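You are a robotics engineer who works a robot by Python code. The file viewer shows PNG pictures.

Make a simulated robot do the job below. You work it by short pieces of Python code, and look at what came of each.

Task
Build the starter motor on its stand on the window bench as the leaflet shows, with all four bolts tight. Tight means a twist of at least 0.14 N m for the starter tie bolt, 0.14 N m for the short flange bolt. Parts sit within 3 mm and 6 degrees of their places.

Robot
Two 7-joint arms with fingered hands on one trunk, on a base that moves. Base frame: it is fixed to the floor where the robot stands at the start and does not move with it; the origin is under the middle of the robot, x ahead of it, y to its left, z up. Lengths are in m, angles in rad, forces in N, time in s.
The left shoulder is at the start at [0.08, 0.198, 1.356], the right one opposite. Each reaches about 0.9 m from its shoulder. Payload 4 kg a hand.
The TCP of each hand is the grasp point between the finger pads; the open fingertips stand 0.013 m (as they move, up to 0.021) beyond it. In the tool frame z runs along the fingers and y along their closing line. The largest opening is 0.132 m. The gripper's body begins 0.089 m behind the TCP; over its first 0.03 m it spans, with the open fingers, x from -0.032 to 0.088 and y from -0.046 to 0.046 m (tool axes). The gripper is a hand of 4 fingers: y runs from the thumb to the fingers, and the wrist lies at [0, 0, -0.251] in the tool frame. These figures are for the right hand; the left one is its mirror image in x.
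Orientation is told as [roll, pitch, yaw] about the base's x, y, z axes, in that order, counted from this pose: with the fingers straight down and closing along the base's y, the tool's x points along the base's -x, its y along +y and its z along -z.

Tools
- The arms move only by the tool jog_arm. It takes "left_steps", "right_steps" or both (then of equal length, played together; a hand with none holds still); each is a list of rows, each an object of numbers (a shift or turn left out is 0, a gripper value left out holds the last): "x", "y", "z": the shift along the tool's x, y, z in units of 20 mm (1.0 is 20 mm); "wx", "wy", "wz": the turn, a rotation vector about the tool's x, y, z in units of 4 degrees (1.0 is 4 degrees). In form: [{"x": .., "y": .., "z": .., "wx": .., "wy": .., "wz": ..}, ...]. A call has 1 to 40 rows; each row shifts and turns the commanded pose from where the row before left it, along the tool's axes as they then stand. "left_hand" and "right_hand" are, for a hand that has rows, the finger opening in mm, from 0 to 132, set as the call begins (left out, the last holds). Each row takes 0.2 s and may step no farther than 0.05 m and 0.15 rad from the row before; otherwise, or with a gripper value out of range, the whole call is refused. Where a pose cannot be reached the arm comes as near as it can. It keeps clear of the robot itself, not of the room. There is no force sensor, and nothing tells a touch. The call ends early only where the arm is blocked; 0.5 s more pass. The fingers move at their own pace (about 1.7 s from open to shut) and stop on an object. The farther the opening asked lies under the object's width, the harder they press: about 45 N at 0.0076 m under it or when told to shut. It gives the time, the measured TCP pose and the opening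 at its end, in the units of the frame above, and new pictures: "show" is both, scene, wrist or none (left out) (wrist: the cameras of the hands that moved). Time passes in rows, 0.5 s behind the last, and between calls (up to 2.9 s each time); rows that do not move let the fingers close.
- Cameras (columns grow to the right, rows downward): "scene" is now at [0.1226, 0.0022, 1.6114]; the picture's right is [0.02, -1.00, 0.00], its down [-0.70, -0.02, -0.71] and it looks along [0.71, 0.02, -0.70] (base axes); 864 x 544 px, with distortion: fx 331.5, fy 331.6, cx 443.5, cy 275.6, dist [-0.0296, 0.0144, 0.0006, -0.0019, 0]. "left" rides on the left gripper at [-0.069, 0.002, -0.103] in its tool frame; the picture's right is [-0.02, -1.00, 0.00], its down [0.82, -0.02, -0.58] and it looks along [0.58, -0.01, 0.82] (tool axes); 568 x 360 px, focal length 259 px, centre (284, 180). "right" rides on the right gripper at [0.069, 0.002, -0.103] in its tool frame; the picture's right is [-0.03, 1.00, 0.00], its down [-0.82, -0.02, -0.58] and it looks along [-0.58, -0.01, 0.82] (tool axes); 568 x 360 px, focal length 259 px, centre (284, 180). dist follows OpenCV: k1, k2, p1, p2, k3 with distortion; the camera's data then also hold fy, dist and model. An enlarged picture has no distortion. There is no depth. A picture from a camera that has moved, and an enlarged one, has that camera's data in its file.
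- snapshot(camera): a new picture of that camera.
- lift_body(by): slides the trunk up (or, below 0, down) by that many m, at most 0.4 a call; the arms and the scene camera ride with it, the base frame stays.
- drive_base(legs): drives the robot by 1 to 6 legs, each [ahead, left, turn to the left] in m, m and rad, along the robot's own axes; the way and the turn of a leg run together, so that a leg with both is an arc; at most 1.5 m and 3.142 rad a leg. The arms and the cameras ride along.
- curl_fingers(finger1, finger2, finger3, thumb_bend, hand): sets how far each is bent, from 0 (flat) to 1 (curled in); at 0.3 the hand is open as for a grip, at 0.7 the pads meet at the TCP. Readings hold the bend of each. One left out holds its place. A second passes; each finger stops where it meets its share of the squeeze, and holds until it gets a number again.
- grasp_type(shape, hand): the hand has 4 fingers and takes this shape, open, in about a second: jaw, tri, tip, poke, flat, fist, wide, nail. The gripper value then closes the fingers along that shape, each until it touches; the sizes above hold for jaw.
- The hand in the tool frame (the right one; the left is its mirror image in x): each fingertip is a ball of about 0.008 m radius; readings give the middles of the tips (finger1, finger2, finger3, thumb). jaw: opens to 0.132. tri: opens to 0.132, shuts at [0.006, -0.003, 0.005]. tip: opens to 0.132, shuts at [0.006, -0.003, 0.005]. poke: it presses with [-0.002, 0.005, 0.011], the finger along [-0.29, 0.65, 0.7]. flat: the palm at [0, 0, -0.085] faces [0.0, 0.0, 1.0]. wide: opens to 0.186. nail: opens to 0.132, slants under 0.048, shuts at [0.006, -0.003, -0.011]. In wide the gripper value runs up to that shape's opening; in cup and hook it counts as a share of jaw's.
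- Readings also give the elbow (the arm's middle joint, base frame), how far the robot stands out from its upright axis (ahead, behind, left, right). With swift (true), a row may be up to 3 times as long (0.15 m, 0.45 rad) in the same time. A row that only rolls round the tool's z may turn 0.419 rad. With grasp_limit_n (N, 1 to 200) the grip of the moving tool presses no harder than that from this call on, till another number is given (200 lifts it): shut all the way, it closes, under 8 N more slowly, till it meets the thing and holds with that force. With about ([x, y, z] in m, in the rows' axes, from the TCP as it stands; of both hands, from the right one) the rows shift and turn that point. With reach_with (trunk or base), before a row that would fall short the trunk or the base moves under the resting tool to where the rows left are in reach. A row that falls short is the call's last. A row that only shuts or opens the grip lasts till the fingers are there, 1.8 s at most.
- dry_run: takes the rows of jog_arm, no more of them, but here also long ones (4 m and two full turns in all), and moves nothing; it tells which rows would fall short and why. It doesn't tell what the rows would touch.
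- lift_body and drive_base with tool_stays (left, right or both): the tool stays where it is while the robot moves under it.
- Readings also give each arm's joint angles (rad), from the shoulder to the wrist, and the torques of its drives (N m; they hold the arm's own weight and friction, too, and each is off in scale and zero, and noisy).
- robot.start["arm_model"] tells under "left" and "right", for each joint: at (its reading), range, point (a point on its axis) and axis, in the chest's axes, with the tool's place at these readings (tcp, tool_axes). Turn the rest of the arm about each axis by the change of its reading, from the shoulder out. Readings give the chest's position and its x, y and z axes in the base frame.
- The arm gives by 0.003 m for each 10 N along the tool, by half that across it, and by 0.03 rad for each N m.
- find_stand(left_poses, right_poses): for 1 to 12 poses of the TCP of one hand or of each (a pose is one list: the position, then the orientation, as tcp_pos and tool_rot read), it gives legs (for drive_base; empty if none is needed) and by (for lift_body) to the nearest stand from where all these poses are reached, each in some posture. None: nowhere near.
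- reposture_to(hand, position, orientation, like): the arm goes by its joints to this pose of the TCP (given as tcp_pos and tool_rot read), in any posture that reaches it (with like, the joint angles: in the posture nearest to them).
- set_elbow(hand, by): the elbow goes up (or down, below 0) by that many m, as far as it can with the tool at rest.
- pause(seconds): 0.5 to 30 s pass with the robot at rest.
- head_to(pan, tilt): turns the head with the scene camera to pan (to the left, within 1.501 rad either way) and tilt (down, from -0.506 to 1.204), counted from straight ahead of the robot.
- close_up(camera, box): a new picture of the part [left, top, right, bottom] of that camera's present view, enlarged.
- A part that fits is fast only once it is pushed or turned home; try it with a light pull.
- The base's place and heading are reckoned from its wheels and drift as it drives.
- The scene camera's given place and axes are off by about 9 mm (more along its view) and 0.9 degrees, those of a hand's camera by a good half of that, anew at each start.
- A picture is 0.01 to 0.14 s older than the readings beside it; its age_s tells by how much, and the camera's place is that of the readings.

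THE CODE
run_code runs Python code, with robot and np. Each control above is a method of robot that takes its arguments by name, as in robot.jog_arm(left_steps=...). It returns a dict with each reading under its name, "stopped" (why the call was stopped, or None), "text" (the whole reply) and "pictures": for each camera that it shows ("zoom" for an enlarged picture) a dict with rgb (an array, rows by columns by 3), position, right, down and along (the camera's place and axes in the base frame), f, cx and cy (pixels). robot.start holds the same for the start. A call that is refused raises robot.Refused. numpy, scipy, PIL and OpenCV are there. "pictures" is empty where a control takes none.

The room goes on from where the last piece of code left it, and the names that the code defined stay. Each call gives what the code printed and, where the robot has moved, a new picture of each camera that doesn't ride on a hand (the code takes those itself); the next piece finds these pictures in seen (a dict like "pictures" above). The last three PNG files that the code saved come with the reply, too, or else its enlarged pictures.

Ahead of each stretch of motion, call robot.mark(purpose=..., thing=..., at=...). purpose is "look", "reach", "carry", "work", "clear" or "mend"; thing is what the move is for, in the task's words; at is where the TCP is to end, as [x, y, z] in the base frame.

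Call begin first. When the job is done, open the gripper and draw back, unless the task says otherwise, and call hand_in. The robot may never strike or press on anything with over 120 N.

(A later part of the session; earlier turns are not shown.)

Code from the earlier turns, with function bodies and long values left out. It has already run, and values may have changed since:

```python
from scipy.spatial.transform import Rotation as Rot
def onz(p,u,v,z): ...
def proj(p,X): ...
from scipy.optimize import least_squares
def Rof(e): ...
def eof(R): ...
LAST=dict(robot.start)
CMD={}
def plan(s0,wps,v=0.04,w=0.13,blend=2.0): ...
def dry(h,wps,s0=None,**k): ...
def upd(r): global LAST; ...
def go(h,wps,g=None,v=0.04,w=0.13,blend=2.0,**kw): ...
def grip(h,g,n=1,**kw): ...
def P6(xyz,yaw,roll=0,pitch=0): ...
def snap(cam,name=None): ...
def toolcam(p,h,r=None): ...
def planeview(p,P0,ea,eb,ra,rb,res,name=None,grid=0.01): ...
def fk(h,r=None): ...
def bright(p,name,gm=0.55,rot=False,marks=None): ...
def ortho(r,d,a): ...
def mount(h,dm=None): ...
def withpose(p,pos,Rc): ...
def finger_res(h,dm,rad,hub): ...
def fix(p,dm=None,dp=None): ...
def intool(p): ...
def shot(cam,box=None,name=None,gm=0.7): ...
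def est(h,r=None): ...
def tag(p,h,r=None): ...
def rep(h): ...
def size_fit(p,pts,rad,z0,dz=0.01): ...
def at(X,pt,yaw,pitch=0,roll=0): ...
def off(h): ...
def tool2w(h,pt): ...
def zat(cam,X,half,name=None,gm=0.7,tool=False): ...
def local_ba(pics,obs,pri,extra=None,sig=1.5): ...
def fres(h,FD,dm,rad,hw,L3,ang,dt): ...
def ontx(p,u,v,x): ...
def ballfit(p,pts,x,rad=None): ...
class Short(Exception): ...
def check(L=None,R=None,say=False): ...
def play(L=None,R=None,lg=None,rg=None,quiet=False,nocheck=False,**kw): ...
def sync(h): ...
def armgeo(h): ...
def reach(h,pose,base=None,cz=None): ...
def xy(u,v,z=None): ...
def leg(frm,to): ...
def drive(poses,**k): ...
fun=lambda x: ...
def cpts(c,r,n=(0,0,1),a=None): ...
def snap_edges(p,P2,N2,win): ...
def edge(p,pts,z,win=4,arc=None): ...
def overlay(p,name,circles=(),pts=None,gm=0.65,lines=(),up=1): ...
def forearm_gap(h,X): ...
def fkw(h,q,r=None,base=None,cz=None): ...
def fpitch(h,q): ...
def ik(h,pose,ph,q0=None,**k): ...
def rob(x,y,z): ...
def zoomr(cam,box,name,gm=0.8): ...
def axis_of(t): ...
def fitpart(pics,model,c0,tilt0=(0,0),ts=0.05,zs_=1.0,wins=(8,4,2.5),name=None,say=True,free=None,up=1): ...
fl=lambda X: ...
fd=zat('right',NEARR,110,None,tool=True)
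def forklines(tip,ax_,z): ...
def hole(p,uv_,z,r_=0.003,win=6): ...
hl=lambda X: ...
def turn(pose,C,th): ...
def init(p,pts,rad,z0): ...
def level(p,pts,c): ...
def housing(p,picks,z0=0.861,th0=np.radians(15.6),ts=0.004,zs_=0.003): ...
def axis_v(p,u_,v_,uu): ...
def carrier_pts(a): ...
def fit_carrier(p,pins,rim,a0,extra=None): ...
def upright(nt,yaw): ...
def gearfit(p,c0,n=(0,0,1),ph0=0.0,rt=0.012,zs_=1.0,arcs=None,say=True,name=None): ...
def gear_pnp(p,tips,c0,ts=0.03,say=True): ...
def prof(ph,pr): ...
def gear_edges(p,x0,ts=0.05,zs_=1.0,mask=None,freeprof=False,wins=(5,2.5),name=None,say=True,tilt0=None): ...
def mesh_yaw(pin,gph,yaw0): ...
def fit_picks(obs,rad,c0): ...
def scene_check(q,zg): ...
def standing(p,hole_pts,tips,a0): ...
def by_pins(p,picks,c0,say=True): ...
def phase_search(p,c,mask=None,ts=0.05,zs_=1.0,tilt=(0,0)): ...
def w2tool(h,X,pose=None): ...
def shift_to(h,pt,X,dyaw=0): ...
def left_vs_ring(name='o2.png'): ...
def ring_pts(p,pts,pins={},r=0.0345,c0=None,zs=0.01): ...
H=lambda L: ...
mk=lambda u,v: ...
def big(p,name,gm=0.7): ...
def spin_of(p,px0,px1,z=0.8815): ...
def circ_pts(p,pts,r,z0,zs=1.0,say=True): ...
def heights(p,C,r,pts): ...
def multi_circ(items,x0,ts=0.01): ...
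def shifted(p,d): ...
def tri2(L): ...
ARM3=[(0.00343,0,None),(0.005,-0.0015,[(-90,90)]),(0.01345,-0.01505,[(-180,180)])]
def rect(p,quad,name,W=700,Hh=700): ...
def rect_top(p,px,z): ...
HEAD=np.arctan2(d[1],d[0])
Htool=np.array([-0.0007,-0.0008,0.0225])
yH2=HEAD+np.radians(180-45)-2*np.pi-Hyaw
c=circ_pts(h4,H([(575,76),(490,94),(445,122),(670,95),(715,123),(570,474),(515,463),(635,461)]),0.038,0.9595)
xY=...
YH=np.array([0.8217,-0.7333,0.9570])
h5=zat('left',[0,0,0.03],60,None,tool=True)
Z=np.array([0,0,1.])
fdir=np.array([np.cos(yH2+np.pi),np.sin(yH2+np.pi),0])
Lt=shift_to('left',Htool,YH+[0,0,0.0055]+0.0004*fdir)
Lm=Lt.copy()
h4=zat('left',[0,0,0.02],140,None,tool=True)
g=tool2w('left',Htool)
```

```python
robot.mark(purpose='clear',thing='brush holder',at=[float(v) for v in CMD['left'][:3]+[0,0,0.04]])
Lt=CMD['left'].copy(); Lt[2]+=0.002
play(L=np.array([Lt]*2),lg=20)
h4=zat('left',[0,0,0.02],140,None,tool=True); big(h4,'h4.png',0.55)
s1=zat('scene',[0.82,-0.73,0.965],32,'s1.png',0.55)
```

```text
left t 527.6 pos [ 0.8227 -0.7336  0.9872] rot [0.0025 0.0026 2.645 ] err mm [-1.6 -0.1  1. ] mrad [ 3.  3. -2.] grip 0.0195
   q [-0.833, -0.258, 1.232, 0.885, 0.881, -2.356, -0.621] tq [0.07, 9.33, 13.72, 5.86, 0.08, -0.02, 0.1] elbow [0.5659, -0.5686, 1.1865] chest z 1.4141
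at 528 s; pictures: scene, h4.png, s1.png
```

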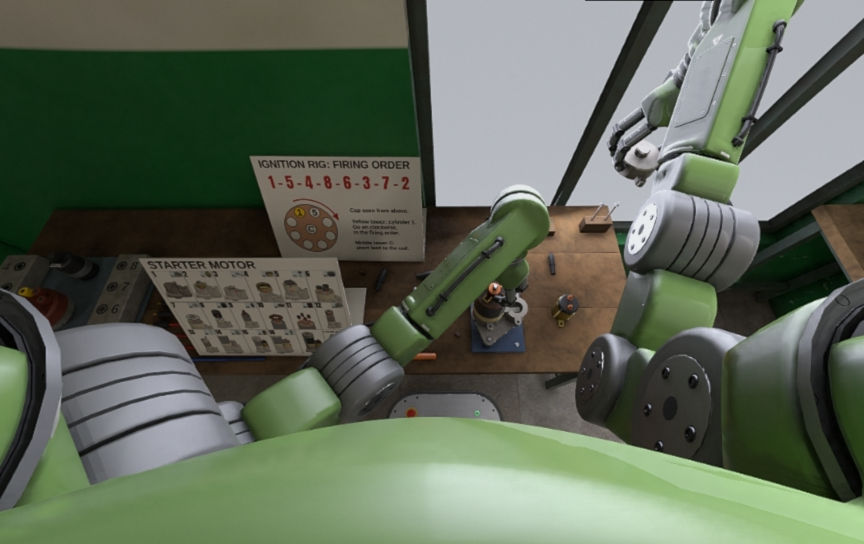

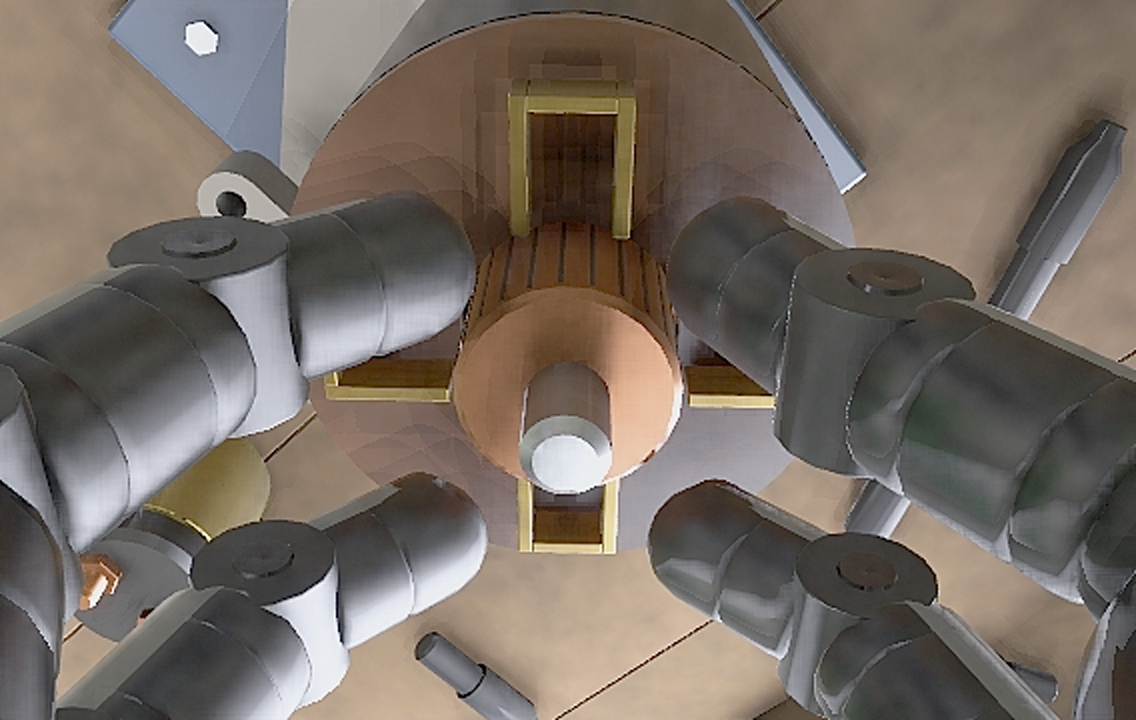

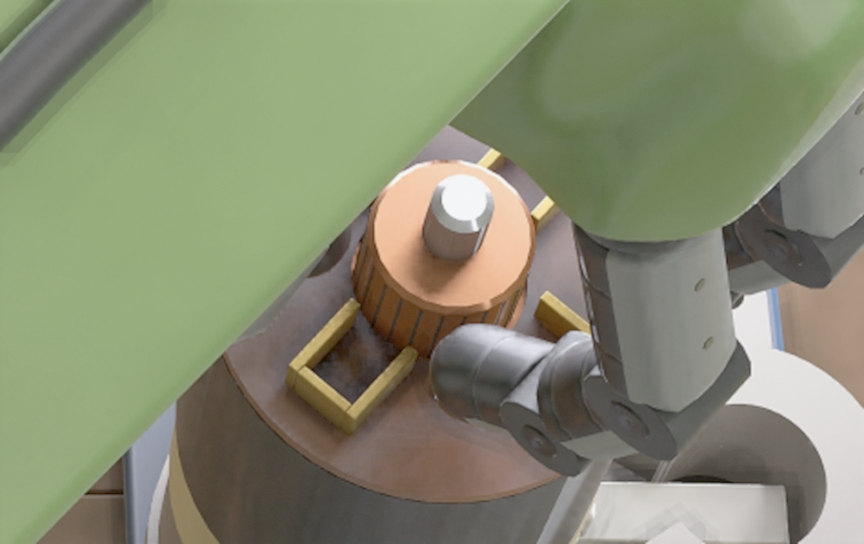

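```python
c=circ_pts(h4,H([(573,15),(430,50),(330,130),(296,205),(720,50),(820,160),(853,235),(330,440),(375,497),(760,495),(640,546)]),0.038,0.959)
xh=fitpart(h4,[(0.038,0,[(-72,72),(122,140),(215,238)])],c,ts=0.002,zs_=0.1,wins=(3,2),name='o1.png',up=2)
P=np.array([onz(h4,u,v,xh[2]+0.008) for u,v in H([(509,94),(636,97),(616,554),(519,552)])]); d=(P[2]+P[3]-P[0]-P[1])/2
HHEAD=np.arctan2(d[1],d[0]); print((P.mean(0)-xh[:3])*1000,np.linalg.norm(d),'box heading rel housing',np.degrees(HHEAD-HEAD))
xa=fitpart([h4],ARM3,onz(h4,283.5,231,xh[2]+0.035),ts=0.005,zs_=0.01,wins=(4,2.5)); print((xa[:3]-xh[:3])*1000)
HC2=np.r_[P.mean(0)[:2],xh[2]]; print(HC2)
```

```text
circle [ 0.8217 -0.7335  0.9607] [ 0.3  -0.15 -0.1  -0.8   0.79 -0.41 -0.16 -0.19  1.16  0.22 -0.75]
fit [ 0.8215 -0.7333  0.9597] tilt deg [-0.   -0.01] free [] inliers 52/59 rms 0.48
[0.3417 0.025  8.    ] 0.06315021597304814 box heading rel housing -43.751267720789905
fit [ 0.821  -0.733   0.9938] tilt deg [-0.01 -0.17] free [] inliers 219/273 rms 0.33
[-0.5116  0.2818 34.0931]
[ 0.8219 -0.7333  0.9597]
at 528 s; pictures: o1.png
```

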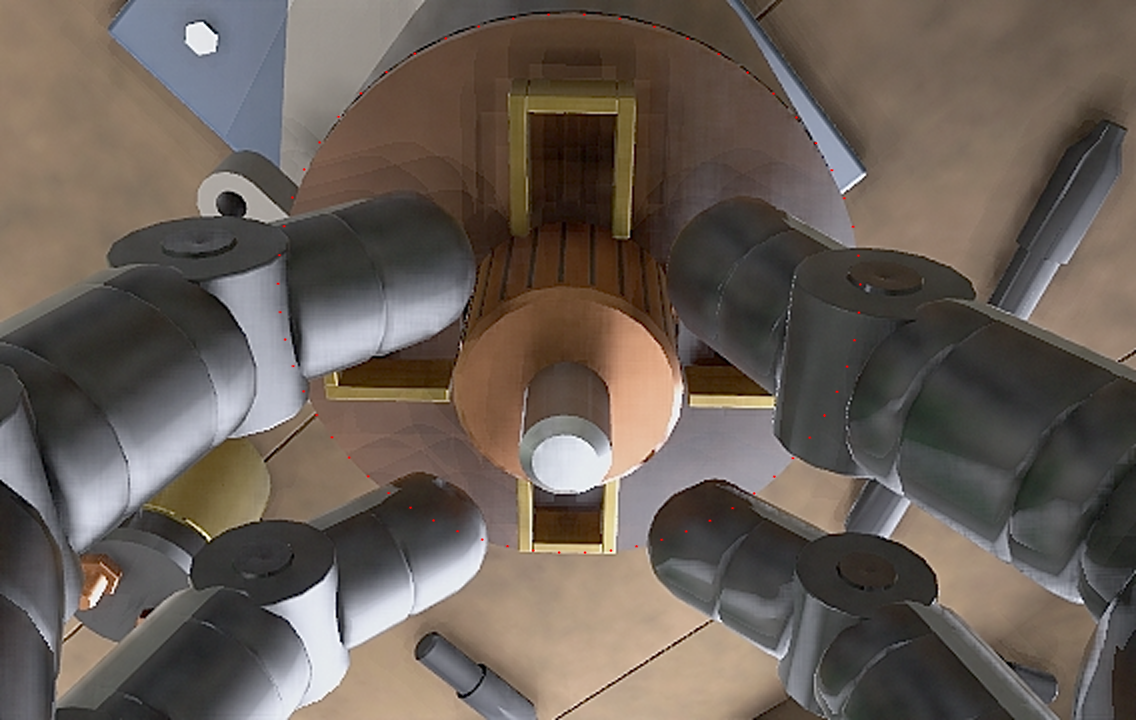

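```python
Uh=np.array([np.cos(HEAD),np.sin(HEAD),0]); Vh=np.array([-Uh[1],Uh[0],0])
def rel(du,dv,z): return np.r_[(HC2+du*Uh+dv*Vh)[:2],z]
LY=lambda deg:HEAD+np.radians(deg-180)
print(np.degrees(CMD['left'][5]-LY(0)))
B1=rel(0.0104,0.0977,0.778); y1_=LY(-95.7)
FL=np.array([0.018,0,0.0015])
pre=at(B1+[0,0,0.028],FL,y1_); pre[:3]-=[0,0,-0.001]
l1=CMD['left'].copy(); l1[2]=1.022
m=P6(rel(0.012,0.135,1.01),y1_+0.25)
m2=P6(rel(0.012,0.13,0.90),y1_)
robot.mark(purpose='reach',thing='brush',at=[float(v) for v in pre[:3]])
go('left',[(l1,0.014),(m,0.035),(m2,0.04),(pre,0.025)],g=18)
b1=zat('left',B1,34,'b1.png',0.6)
s1=zat('scene',[0.82,-0.73,0.965],32,'s1.png',0.55)
```

```text
-44.000000000000014
left t 531.5 pos [ 0.801  -0.6194  0.8094] rot [0.0026 0.0038 1.7456] err mm [-1.4 -0.7  0.9] mrad [3. 4. 1.] grip 0.0183
   q [-0.59, -0.269, 0.621, 1.194, 0.602, -1.874, -2.046] tq [0.17, 6.67, 11.02, 6.3, 0.02, 0.14, 0.07] elbow [0.5135, -0.521, 1.1043] chest z 1.412
at 532 s; pictures: scene, b1.png, s1.png
```

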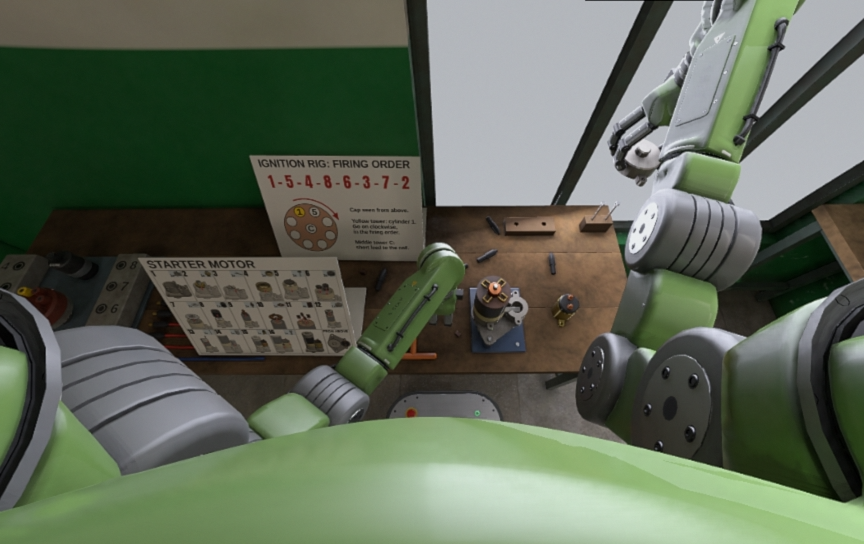

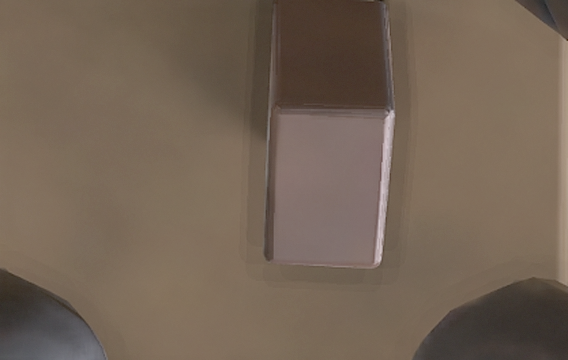

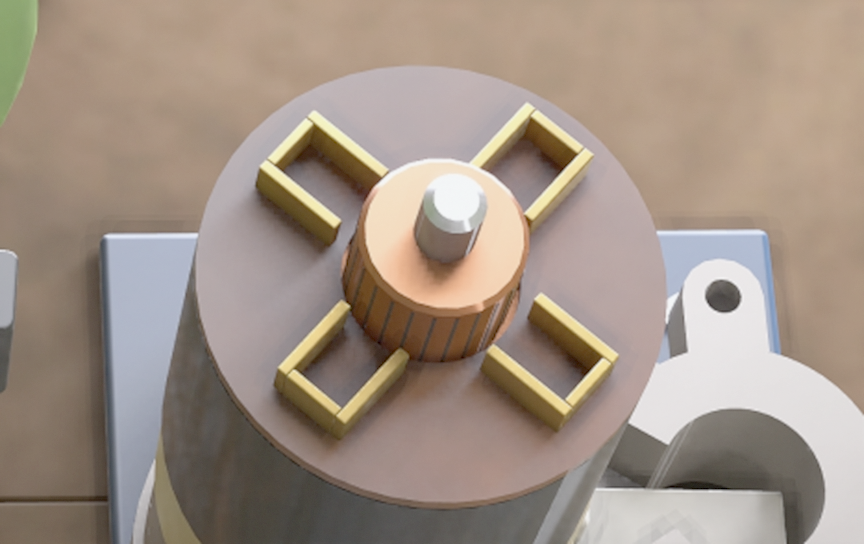

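```python
BL,BW,BH=0.013,0.008,0.018
def bcorners(x):
    Rm=(Rot.from_rotvec([x[3],x[4],0])*Rot.from_euler('z',x[5])).as_matrix()
    # 0 near-left,1 near-right,2 far-right,3 far-left (as seen in the picture; x = away from camera, picture right = +y of facing), 4..7 bottoms
    T=np.array([[-BL/2,-BW/2,0],[-BL/2,BW/2,0],[BL/2,BW/2,0],[BL/2,-BW/2,0]]); P=np.r_[T,T-[0,0,BH]]
    return x[:3]+P@Rm.T
def bpnp(p,picks,c0,yaw0,ts=0.02,zs=0.003,name=None,tilt0=(0,0)):
    ks=list(picks); Q=np.array([picks[k] for k in ks],float)
    f=lambda x:np.r_[(proj(p,bcorners(x)[ks])-Q).ravel()/1.5,(x[3:5]-tilt0)/ts,(x[2]-c0[2])/zs]
    s=least_squares(f,np.r_[c0,tilt0,yaw0],x_scale=[0.001]*3+[0.01]*3); x=s.x
    print('brush',x[:3],'tilt',np.round(np.degrees(x[3:5]),1),'dir',round(np.degrees(x[5]-HEAD),1),'res',np.round(s.fun[:-3]*1.5,1))
    if name:
        C=bcorners(x); overlay(p,name,lines=[C[[0,1,2,3,0]],C[[0,4,5,1]]],gm=0.6)
    return x
xb=bpnp(b1,{0:(270,106),1:(394,108),2:(381,268),3:(265,264)},B1,y1_+np.pi,ts=0.001,zs=0.01,name='o1.png'); print(w2tool('left',xb[:3]),LAST['left_fingertips'])
P=np.array([onz(s1,u,v,HC2[2]+0.002+0.008) for u,v in [(259,167),(314,112),(528,103),(593,153),(618,355),(567,418),(336,427),(277,378)]])
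cS=P.mean(0); d=P-cS; print(cS,np.round(np.degrees(np.arctan2(d[:,1],d[:,0])-HEAD).reshape(4,2).mean(1),1))
```

```text
brush [ 0.8078 -0.6323  0.7848] tilt [0. 0.] dir -96.3 res [ 2.  -2.2 -2.4 -0.2 -1.   1.   1.5  1.5]
[ 0.0139 -0.0046  0.0246] [[-0.0177, 0.0172, 0.005], [0.0184, 0.0163, 0.0045], [0.0182, -0.0176, 0.0055], [-0.0194, -0.0173, 0.0047]]
[ 0.8203 -0.7309  0.9697] [  46.4  -43.1 -132.4  136.7]
at 532 s; pictures: o1.png
```

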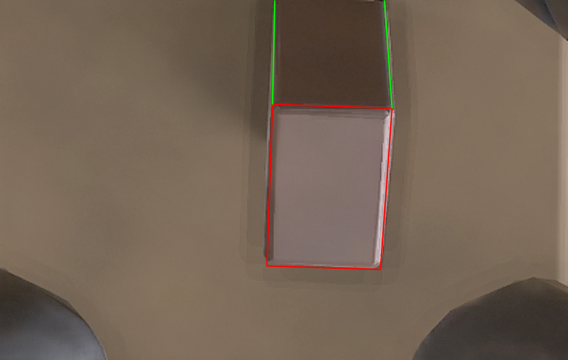

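```python
b2=zat('left',xb[:3]-[0,0,0.010],28,None,0.6); big(b2,'b2.png',0.55)
```

```text
at 532 s; pictures: b2.png
```

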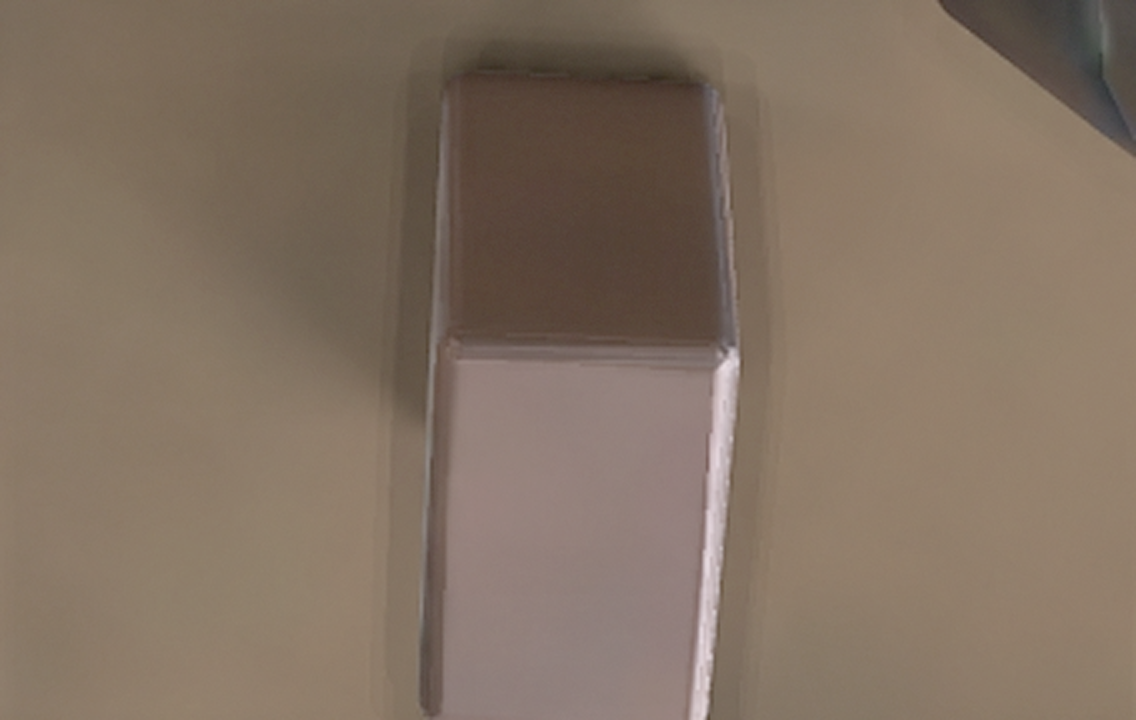

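```python
for zb in (0.758,0.760):
    a,b=[onz(b2,u,v,zb) for u,v in H([(444,74),(723,80)])]
    s=least_squares(lambda z:np.linalg.norm(((onz(b2,*H([(433,345)])[0],z[0])+onz(b2,*H([(741,352)])[0],z[0]))/2-(a+b)/2)[:2]@fd if False else ((onz(b2,*H([(587,349)])[0],z[0]))-(a+b)/2)[:2]),[0.777])
    zt=s.x[0]; ta,tb=[onz(b2,u,v,zt) for u,v in H([(433,345),(741,352)])]
    fa=onz(b1,323,267,zt)
    print(zb,'width',np.linalg.norm(a-b),np.linalg.norm(ta-tb),'height',zt-zb,'length',np.linalg.norm(fa-(ta+tb)/2))
```

```text
0.758 width 0.008983167286977038 0.009064646275056664 height 0.017601131503336975 length 0.013632753605332748
0.76 width 0.008863956562097309 0.00894435413069347 height 0.017367558758068502 length 0.0134518405156214
at 532 s; pictures: none, as the robot has not moved
```

```python
BL,BW,BH=0.0136,0.009,0.0177
xb=bpnp(b1,{0:(269,106),1:(395,108),2:(382,268),3:(264,264)},B1-[0,0,0.002],y1_+np.pi,ts=0.001,zs=0.001); print(w2tool('left',xb[:3]))
dy=(xb[5]-np.pi-est('left')[5]+np.pi)%(2*np.pi)-np.pi; print(np.degrees(dy))
FL=np.array([0.0182,-0.0003,0.0017])
Lt=shift_to('left',FL,xb[:3],dyaw=dy); Lm=Lt.copy(); Lm[2]+=0.018
robot.mark(purpose='reach',thing='brush',at=[float(v) for v in Lt[:3]])
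go('left',[(Lm,0.006),(Lt,0.005)])
b1=zat('left',FL+[0,0,0.004],40,'b1.png',0.6,tool=True)
C=bcorners(xb); overlay(b1,'o1.png',lines=[C[[0,1,2,3,0]],C[[0,4,5,1]]],gm=0.6); print(w2tool('left',xb[:3]))
```

```text
brush [ 0.809  -0.6375  0.7763] tilt [-0.  0.] dir -96.3 res [-0.2 -0.6 -0.4  1.6  1.1 -0.6 -0.5 -0.4]
[ 0.0191 -0.0049  0.0332]
-0.6529846541215298
left t 533.6 pos [ 0.8052 -0.6183  0.7776] rot [0.0047 0.0029 1.7381] err mm [-2.   0.5  0.6] mrad [5. 3. 5.] grip 0.0183
   q [-0.583, -0.199, 0.536, 1.117, 0.545, -1.751, -2.119] tq [0.22, 6.74, 10.49, 6.34, 0.06, 0.06, 0.05] elbow [0.5224, -0.5219, 1.0994] chest z 1.412
[ 0.0195 -0.0006  0.0014]
at 534 s; pictures: scene, b1.png, o1.png
```

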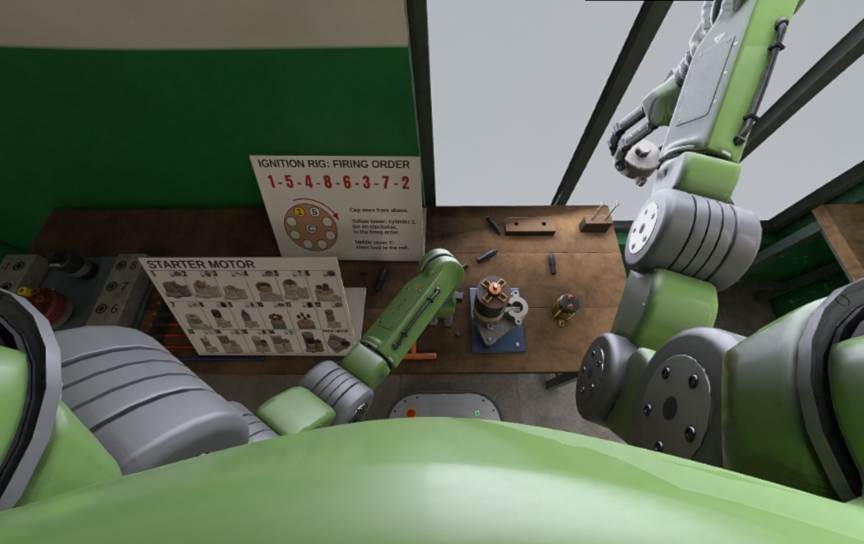

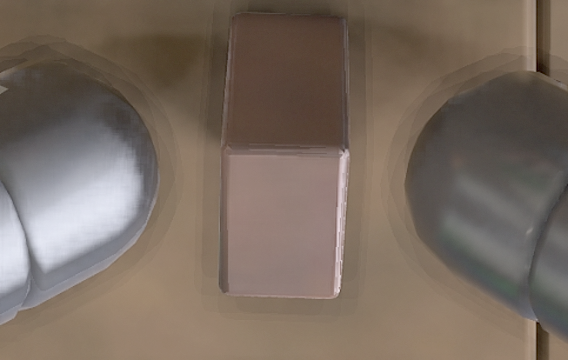

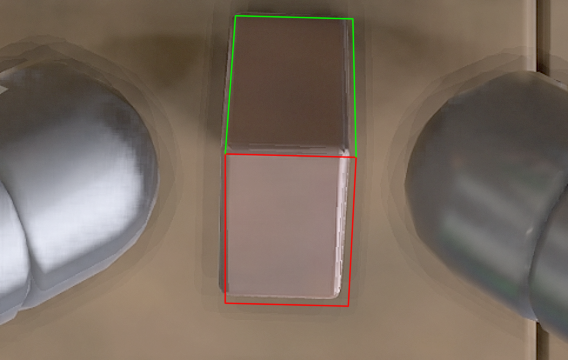

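```python
pk={0:(222,146),1:(351,150),2:(341,299),3:(218,296),4:(230,13),5:(349,16)}
xb2=bpnp(b1,pk,xb[:3],xb[5],ts=0.001,zs=0.05,name='o1.png'); print(w2tool('left',xb2[:3]))
# joint fit of size from both views
def joint(views,x0):
    global BL,BW,BH
    def f(a):
        global BL,BW,BH
        BL,BW,BH=a[4:7]; x=np.r_[a[:3],0,0,a[3]]
        return np.concatenate([(proj(p,bcorners(x)[list(k)])-np.array(list(k.values()))).ravel() for p,k in views])
    s=least_squares(f,np.r_[x0[:3],x0[5],BL,BW,BH],x_scale=0.001); f(s.x); print(s.x,np.round(s.fun,1)); return s.x
old=(BL,BW,BH)
joint([(b1,pk),(b2,dict(zip([0,1,4,5],H([(433,345),(741,352),(444,74),(723,80)]))))],xb2); BL,BW,BH=old
```

```text
brush [ 0.8087 -0.6381  0.7748] tilt [-0.  0.] dir -97.0 res [-0.8  1.2 -0.5  1.8 -0.2  0.2  1.1 -0.9  1.7 -1.9 -1.2 -0.6]
[ 0.0201 -0.0002  0.0028]
[ 0.8091 -0.6393  0.7734 -1.4295  0.0138  0.0092  0.0177] [ 2.8  1.   3.9  2.7  2.2  1.1  2.7 -0.9  4.8 -0.4  2.8  2.  -3.1 -4.1 -3.7  0.5 -5.1 -2.9 -4.2  1.8]
at 534 s; pictures: o1.png
```

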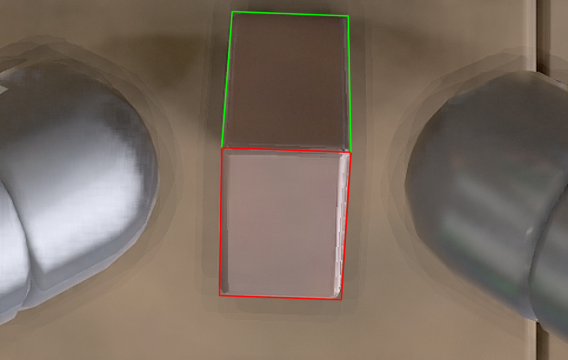

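```python
f_=np.array([np.cos(y1_+np.pi),np.sin(y1_+np.pi),0])
Lt=CMD['left'].copy(); Lt[:3]+=0.0013*f_-[0,0,0.001]
robot.mark(purpose='reach',thing='brush',at=[float(v) for v in Lt[:3]])
play(L=np.array([Lt]*4),lg=0,grasp_limit_n=7)
print(LAST['left_fingertips'])
Lt=CMD['left'].copy(); Lt[2]+=0.02
robot.mark(purpose='carry',thing='brush',at=[float(v) for v in Lt[:3]])
go('left',[Lt],v=0.006)
print(LAST['left_fingertips'])
b1=zat('left',FL+[0,0,0.004],40,'b1.png',0.6,tool=True)
```

```text
left t 535.0 pos [ 0.8065 -0.6194  0.7778] rot [0.0029 0.0023 1.7379] err mm [-0.9  0.7  1.8] mrad [3. 2. 5.] grip 0.0
   q [-0.586, -0.195, 0.536, 1.115, 0.543, -1.749, -2.115] tq [0.62, 7.4, 10.37, 6.02, 0.03, 0.01, 0.03] elbow [0.5232, -0.5272, 1.1007] chest z 1.412
[[-0.0184, 0.0056, 0.0046], [0.0183, 0.0101, 0.0049], [0.0177, -0.01, 0.0051], [-0.0194, -0.0044, 0.0053]]
left t 536.6 pos [ 0.806  -0.6191  0.7972] rot [0.004  0.0025 1.7371] err mm [-1.4  1.   1.2] mrad [4. 3. 4.] grip 0.0
   q [-0.585, -0.232, 0.588, 1.154, 0.578, -1.826, -2.082] tq [0.45, 7.59, 10.37, 5.81, 0.02, 0.08, 0.04] elbow [0.518, -0.5242, 1.1029] chest z 1.412
[[-0.0184, 0.0056, 0.0046], [0.0183, 0.0101, 0.0049], [0.0177, -0.01, 0.0051], [-0.0194, -0.0044, 0.0053]]
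at 537 s; pictures: scene, b1.png
```

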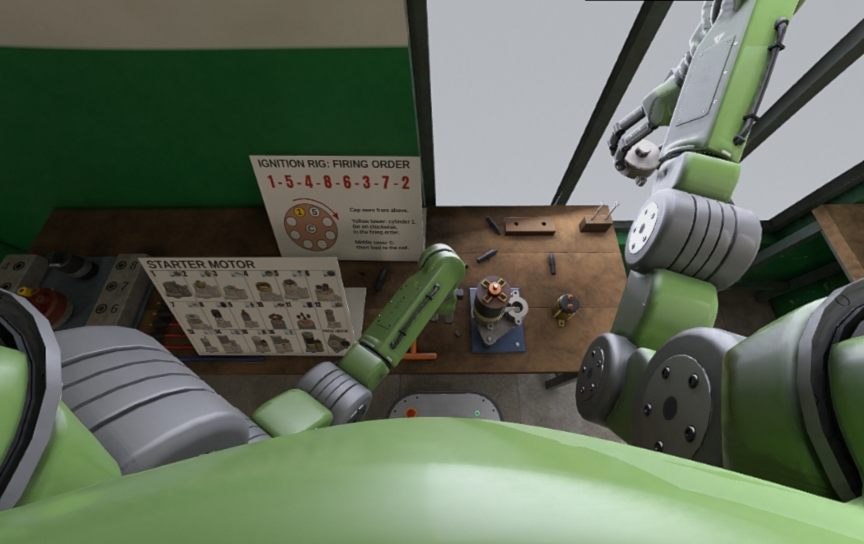

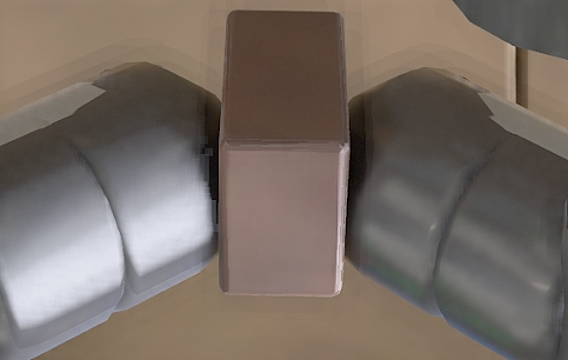

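```python
xb3=bpnp(b1,{0:(221,140),1:(351,143),2:(343,297),3:(218,294),4:(226,9),5:(345,12)},tool2w('left',[0.0188,0,0.0025]),xb[5],ts=0.1,zs=0.002,name='o1.png')
def held(h,x):
    e=est(h); Rm=(Rot.from_rotvec([x[3],x[4],0])*Rot.from_euler('z',x[5])).as_matrix(); Rt=Rof(e[3:]).T@Rm
    top=w2tool(h,x[:3]); return dict(top=top,R=Rt,bot=top-Rt[:,2]*BH)
HB=held('left',xb3); print(HB)
def pose_for(HB,Xbot,dirn,yaw_guess):
    """tool pose with the brush upright, its long side along dirn, its foot on Xbot"""
    Rw=Rot.from_euler('z',dirn).as_matrix()@HB['R'].T; e=eof(Rw); e[2]+=2*np.pi*np.round((yaw_guess-e[2])/(2*np.pi))
    return np.r_[Xbot-Rw@HB['bot'],e]
BOXH=HEAD+np.radians(1.5)
def box(deg,r=0.022,dz=0.0): a=BOXH+np.radians(deg); return HC2+np.array([r*np.cos(a),r*np.sin(a),dz])
hov=pose_for(HB,box(45,dz=0.008+0.012),BOXH+np.radians(-135),LY(-135)); print(hov,np.degrees(hov[3:5]))
hov-=np.r_[-0.0015,0,0.001,0.003,0.003,0]
m0=P6(rel(0.014,0.125,0.87),CMD['left'][5]); m1=P6(rel(0.02,0.115,0.99),LY(-110)); m2=hov+[0,0,0.02,0,0,0]; m2[:2]=rel(0.035,0.06,0)[:2]
Ls=plan(CMD['left'],[(m0,0.03),(m1,0.04),(m2,0.025),(hov,0.012)])
print(check(Ls))
```

```text
brush [ 0.8093 -0.6374  0.7958] tilt [-1.9  0.7] dir -96.9 res [-0.6 -0.   0.6  0.  -0.7 -0.2  0.6  0.3  0.8 -0.  -0.7 -0. ]
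{'top': array([ 0.0186, -0.0002,  0.0014]), 'R': array([[ 0.9995,  0.0138, -0.0286],
       [ 0.0134, -0.9998, -0.0139],
       [-0.0288,  0.0135, -0.9995]]), 'bot': array([0.0191, 0.    , 0.0191])}
[ 0.8403 -0.6972  0.9994 -0.0139 -0.0286 -5.1846] [-0.796  -1.6397]
True
at 537 s; pictures: scene, o1.png
```

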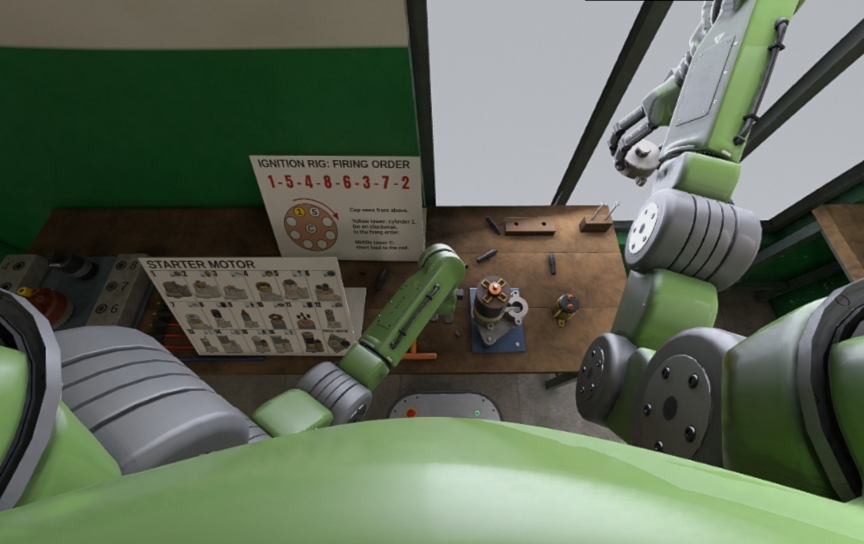

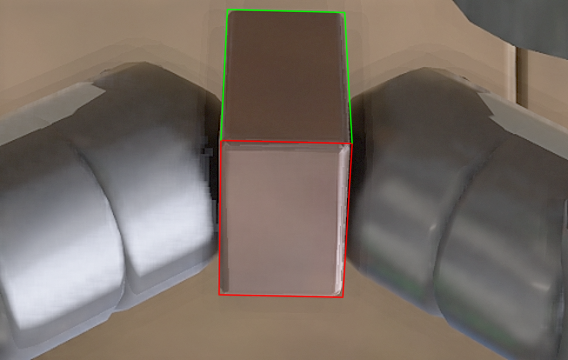

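```python
hov=pose_for(HB,box(45,r=0.024,dz=0.008+0.010),BOXH+np.radians(-135),LY(-135)); hov-=np.r_[-0.0015,0,0.001,0.003,0.003,0]
m2=hov+[0,0,0.018,0,0,0]; m2[:2]=rel(0.036,0.055,0)[:2]
robot.mark(purpose='carry',thing='brush',at=[float(v) for v in hov[:3]])
go('left',[(m0,0.03),(m1,0.04),(m2,0.025),(hov,0.010)])
b3=zat('left',[0.018,0,0.022],62,None,0.6,tool=True); big(b3,'b3.png',0.55)
s1=zat('scene',[0.82,-0.73,0.965],32,'s1.png',0.55)
```

```text
left t 540.0 pos [ 0.8412 -0.6982  0.9988] rot [-0.0184 -0.0326  1.0961] err mm [-1.6 -2.8  2.5] mrad [-1. -1. -3.] grip 0.0
   q [-0.756, -0.188, 1.025, 1.127, 0.974, -2.531, -2.131] tq [1.1, 9.31, 13.48, 6.49, 0.01, 0.06, -0.02] elbow [0.5693, -0.5609, 1.1664] chest z 1.4178
at 540 s; pictures: scene, b3.png, s1.png
```

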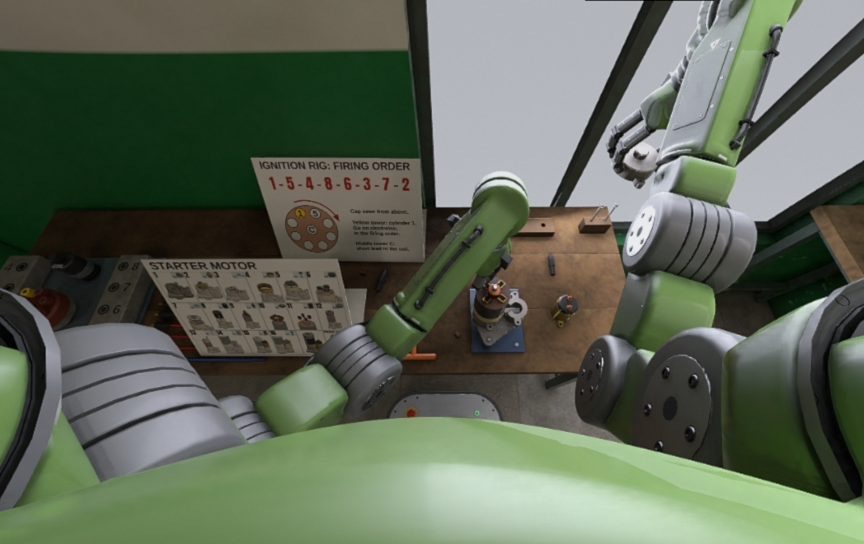

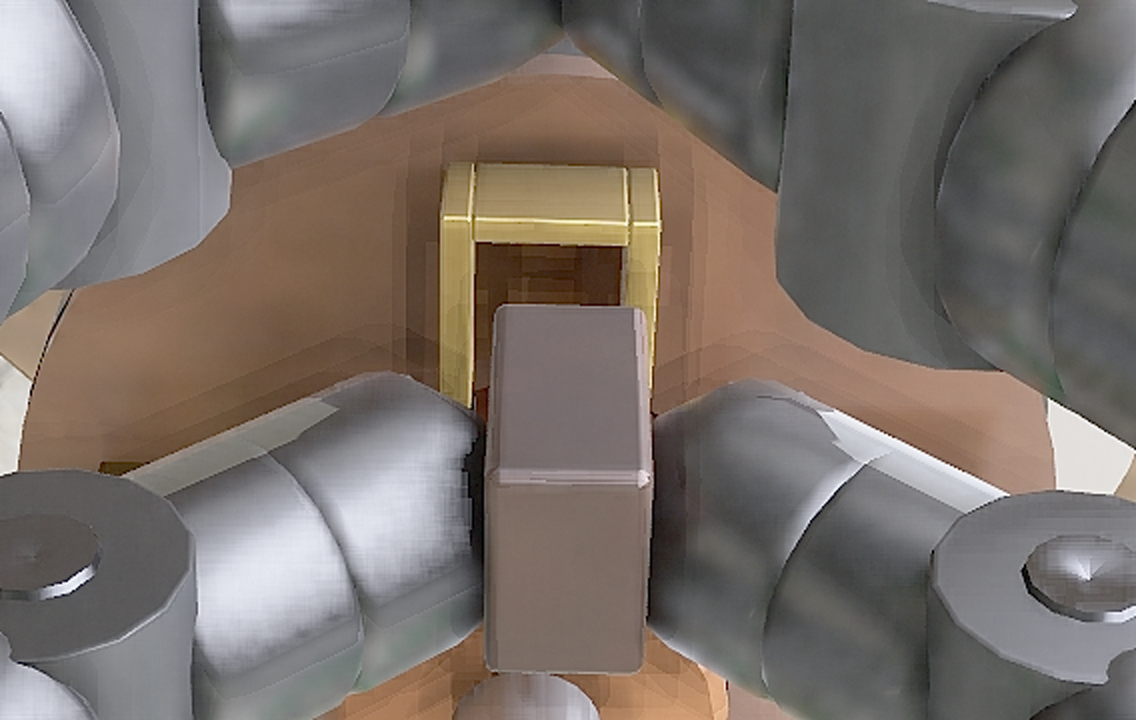

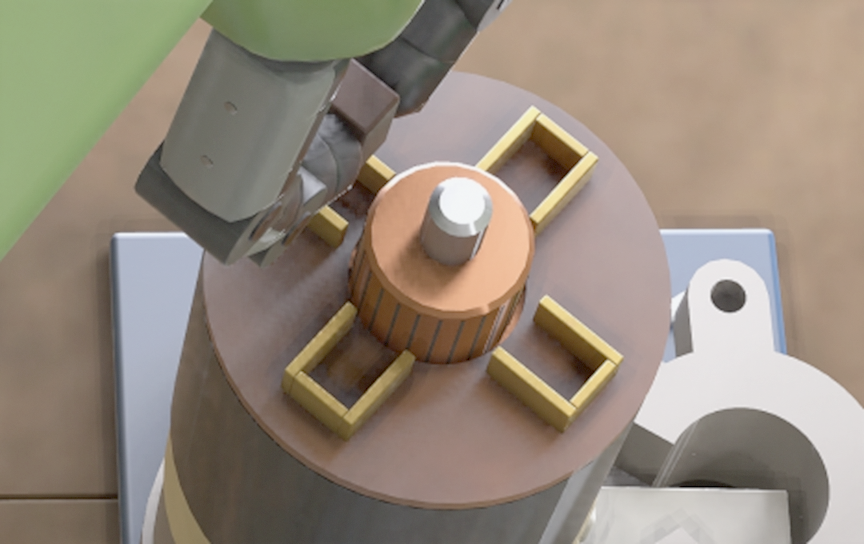

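```python
def box_fit(p,deg,outer,inner=(),side_in=(),rim=(),zs=0.003,sgn=1,name='o1.png',C0=None):
    """outer/inner: [left,right] top corners of the end wall in the picture; side_in: points on inner top edges of the side walls; sgn=1 if the camera is outside the box, -1 if across the centre"""
    C0=HC2 if C0 is None else C0
    def P(x,r,t,h): a=x[3]; return x[:3]+np.array([r*np.cos(a)-t*np.sin(a),r*np.sin(a)+t*np.cos(a),h])
    def f(x):
        out=[]
        for pts,r,w in ((outer,0.0315,0.007),(inner,0.0295,0.005)):
            for q,s in zip(pts,(1,-1)): out+=list((onz(p,*q,x[2]+0.008)-P(x,r,s*sgn*w,0.008))[:2]*1000)
        for q in side_in:
            d=onz(p,*q,x[2]+0.008)-x[:3]; out.append(abs(-d[0]*np.sin(x[3])+d[1]*np.cos(x[3]))*1000-5)
        for q in rim: out.append(np.linalg.norm((onz(p,*q,x[2])-x[:3])[:2])*1000-38)
        return np.r_[out,(x[2]-C0[2])/zs*0.2,(x[3]-BOXH-np.radians(deg))/0.01*0.2]
    s=least_squares(f,np.r_[C0,BOXH+np.radians(deg)],x_scale=[0.001]*3+[0.01]); x=s.x
    print('holder',x[:3],'dir',round(np.degrees(x[3]-HEAD)-deg,2),np.round(s.fun,2))
    return x
def berr(HB,x,r0=0.022,h='left'):
    e=est(h); Rw=Rof(e[3:])@HB['R']; g=tool2w(h,HB['bot']); d=g-x[:3]; a=x[3]
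    rad=d[0]*np.cos(a)+d[1]*np.sin(a); tan=-d[0]*np.sin(a)+d[1]*np.cos(a)
    dy=(np.arctan2(Rw[1,0],Rw[0,0])-a+np.pi/2)%np.pi-np.pi/2
    print('foot r %.1f t %.1f above floor %.1f  yaw %.1f tilt'%(rad*1000,tan*1000,d[2]*1000,np.degrees(dy)),np.round(np.degrees(Rw[:2,2]),1)); return rad,tan,d[2],dy
def slot(x,r=0.022,t=0,dz=0): a=x[3]; return x[:3]+np.array([r*np.cos(a)-t*np.sin(a),r*np.sin(a)+t*np.cos(a),dz])
xx=box_fit(b3,45,H([(441,217),(662,224)]),H([(473,240),(627,246)]),H([(471,395),(622,300)]),H([(570,75),(21,455),(1054,470),(72,292)]),sgn=-1)
xx=box_fit(b3,45,H([(441,217),(662,224)]),H([(473,240),(627,246)]),H([(471,395),(622,300)]),H([(570,75),(21,455),(1054,470),(72,292)]),sgn=1)
```

```text
holder [ 0.8248 -0.7287  0.9779] dir 2.6 [-11.13   6.64  12.02  -5.43  -7.54   5.48   8.82  -3.12  -0.53  -0.92  -0.74  -3.35  -4.49  -1.51   1.21   0.39]
holder [ 0.8201 -0.7364  0.9593] dir 1.1 [-0.04 -0.15  0.   -0.22  0.19  0.19  0.02  0.15 -0.08 -0.19 -0.22 -0.19  0.06  0.36 -0.03 -0.14]
at 540 s; pictures: none, as the robot has not moved
```

```python
rad,tan,hh,dy=berr(HB,xx)
Lt=shift_to('left',HB['bot'],slot(xx,0.0222,0,0.0105),dyaw=-dy)
robot.mark(purpose='carry',thing='brush',at=[float(v) for v in Lt[:3]])
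go('left',[Lt],v=0.003)
b3=zat('left',[0.018,0,0.018],62,None,0.6,tool=True); big(b3,'b3.png',0.55)
berr(HB,xx)
```

```text
foot r 25.2 t -1.2 above floor 19.8  yaw 0.2 tilt [-0.3 -0.1]
left t 541.6 pos [ 0.8385 -0.6986  0.9873] rot [-0.0157 -0.0339  1.0977] err mm [-1.9 -1.1  0.2] mrad [ 1. -2.  3.] grip 0.0
   q [-0.761, -0.187, 0.988, 1.141, 0.942, -2.492, -2.154] tq [0.57, 9.84, 12.78, 5.79, -0.03, -0.01, 0.08] elbow [0.5678, -0.5625, 1.1615] chest z 1.4178
foot r 23.6 t 1.0 above floor 8.2  yaw 0.3 tilt [-0.2 -0.2]
at 542 s; pictures: scene, b3.png
```

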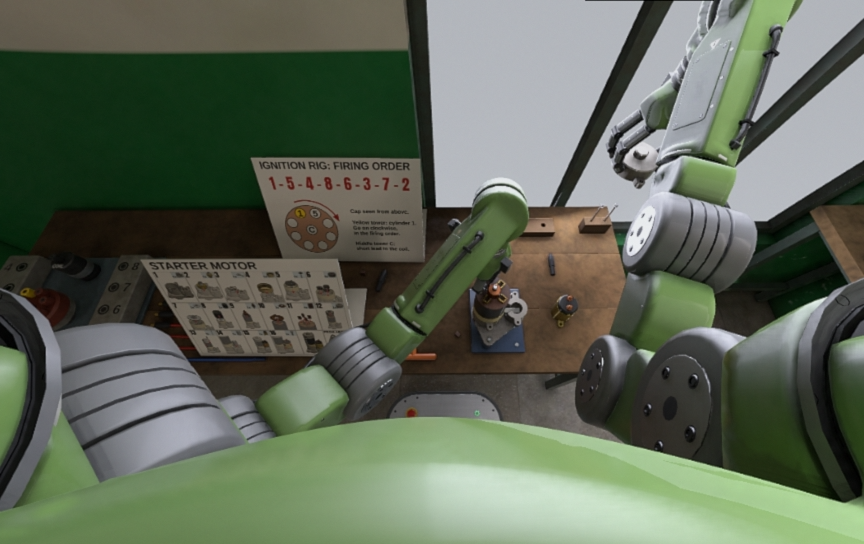

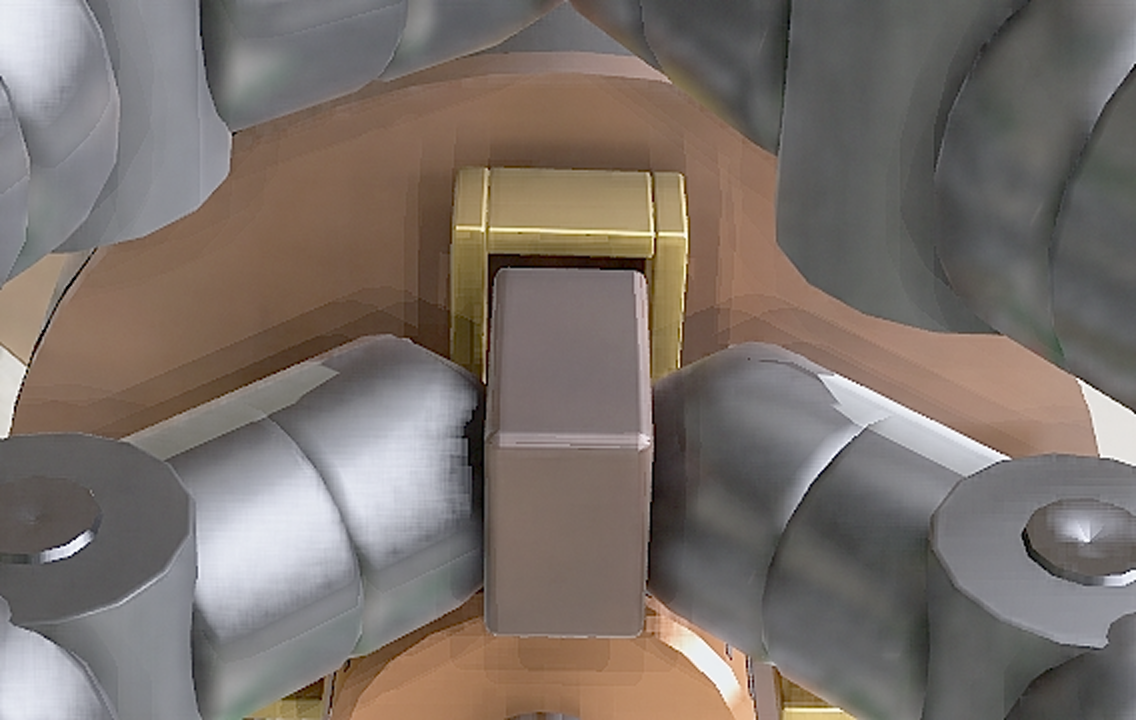

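```python
xx=box_fit(b3,45,H([(451,227),(689,236)]),H([(487,253),(651,259)]),H([(484,370),(649,370)]),H([(570,73),(14,420),(1097,450),(92,255)]),C0=xx[:3])
berr(HB,xx)
```

```text
holder [ 0.8196 -0.7349  0.9586] dir 1.03 [-0.12 -0.07 -0.07 -0.21  0.16  0.13 -0.05  0.18 -0.04  0.18 -0.18 -0.24 -0.03  0.44 -0.05 -0.16]
foot r 22.5 t -0.1 above floor 8.9  yaw 0.4 tilt [-0.2 -0.2]
at 542 s; pictures: none, as the robot has not moved
```

```python
a=xx[3]; inw=-np.array([np.cos(a),np.sin(a),0])
Lm=CMD['left'].copy(); Lm[:3]+=0.0006*inw-[0,0,0.0005]
Lt=Lm.copy(); Lt[2]-=0.0045
robot.mark(purpose='carry',thing='brush',at=[float(v) for v in Lt[:3]])
go('left',[(Lm,0.0008),(Lt,0.0015)])
b3=zat('left',[0.018,0,0.018],62,None,0.6,tool=True); big(b3,'b3.png',0.55)
berr(HB,xx); print(LAST['left_fingertips'])
```

```text
left t 543.4 pos [ 0.8386 -0.6997  0.9833] rot [-0.0164 -0.0325  1.0959] err mm [-1.5 -1.7  1.2] mrad [ 0. -1.  2.] grip 0.0
   q [-0.763, -0.183, 0.972, 1.147, 0.93, -2.475, -2.166] tq [0.31, 9.27, 12.73, 6.36, 0.07, 0.03, 0.07] elbow [0.569, -0.5612, 1.1588] chest z 1.4178
foot r 21.6 t -0.7 above floor 5.0  yaw 0.3 tilt [-0.2 -0.1]
[[-0.0184, 0.0056, 0.0046], [0.0183, 0.0101, 0.0049], [0.0177, -0.01, 0.0051], [-0.0194, -0.0044, 0.0053]]
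at 543 s; pictures: scene, b3.png
```

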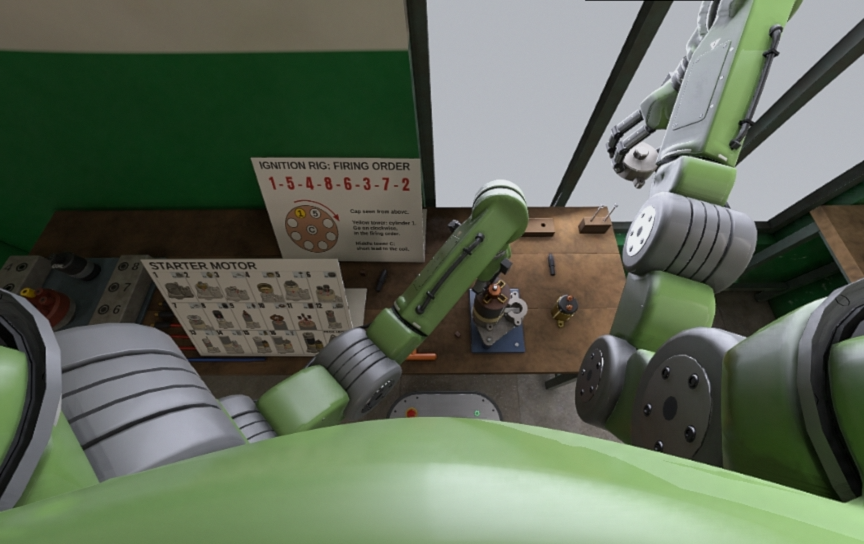

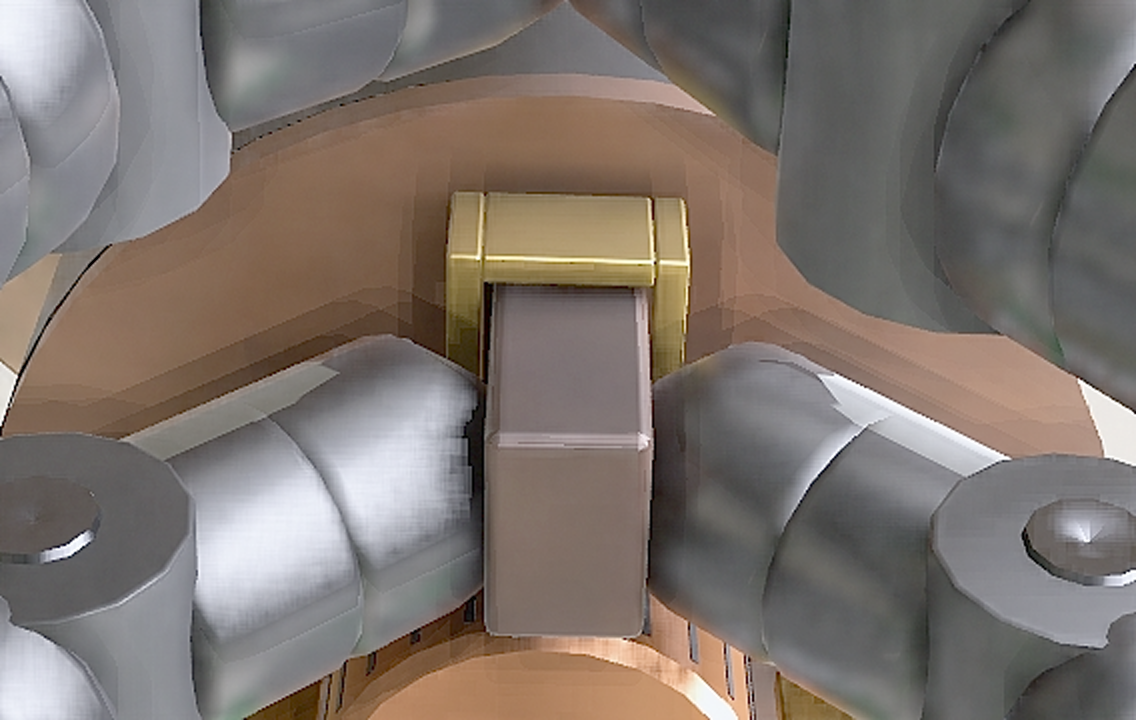

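```python
Lt=CMD['left'].copy(); Lt[2]-=0.002
robot.mark(purpose='carry',thing='brush',at=[float(v) for v in Lt[:3]])
go('left',[Lt],v=0.0015,blend=1,quiet=True)
robot.mark(purpose='clear',thing='brush',at=[float(v) for v in Lt[:3]+[0,0,0.03]])
grip('left',16,n=2,quiet=True)
b3=zat('left',[0.018,0,0.018],62,None,0.6,tool=True); big(b3,'b3.png',0.55)
```

```text
at 546 s; pictures: scene, b3.png
```

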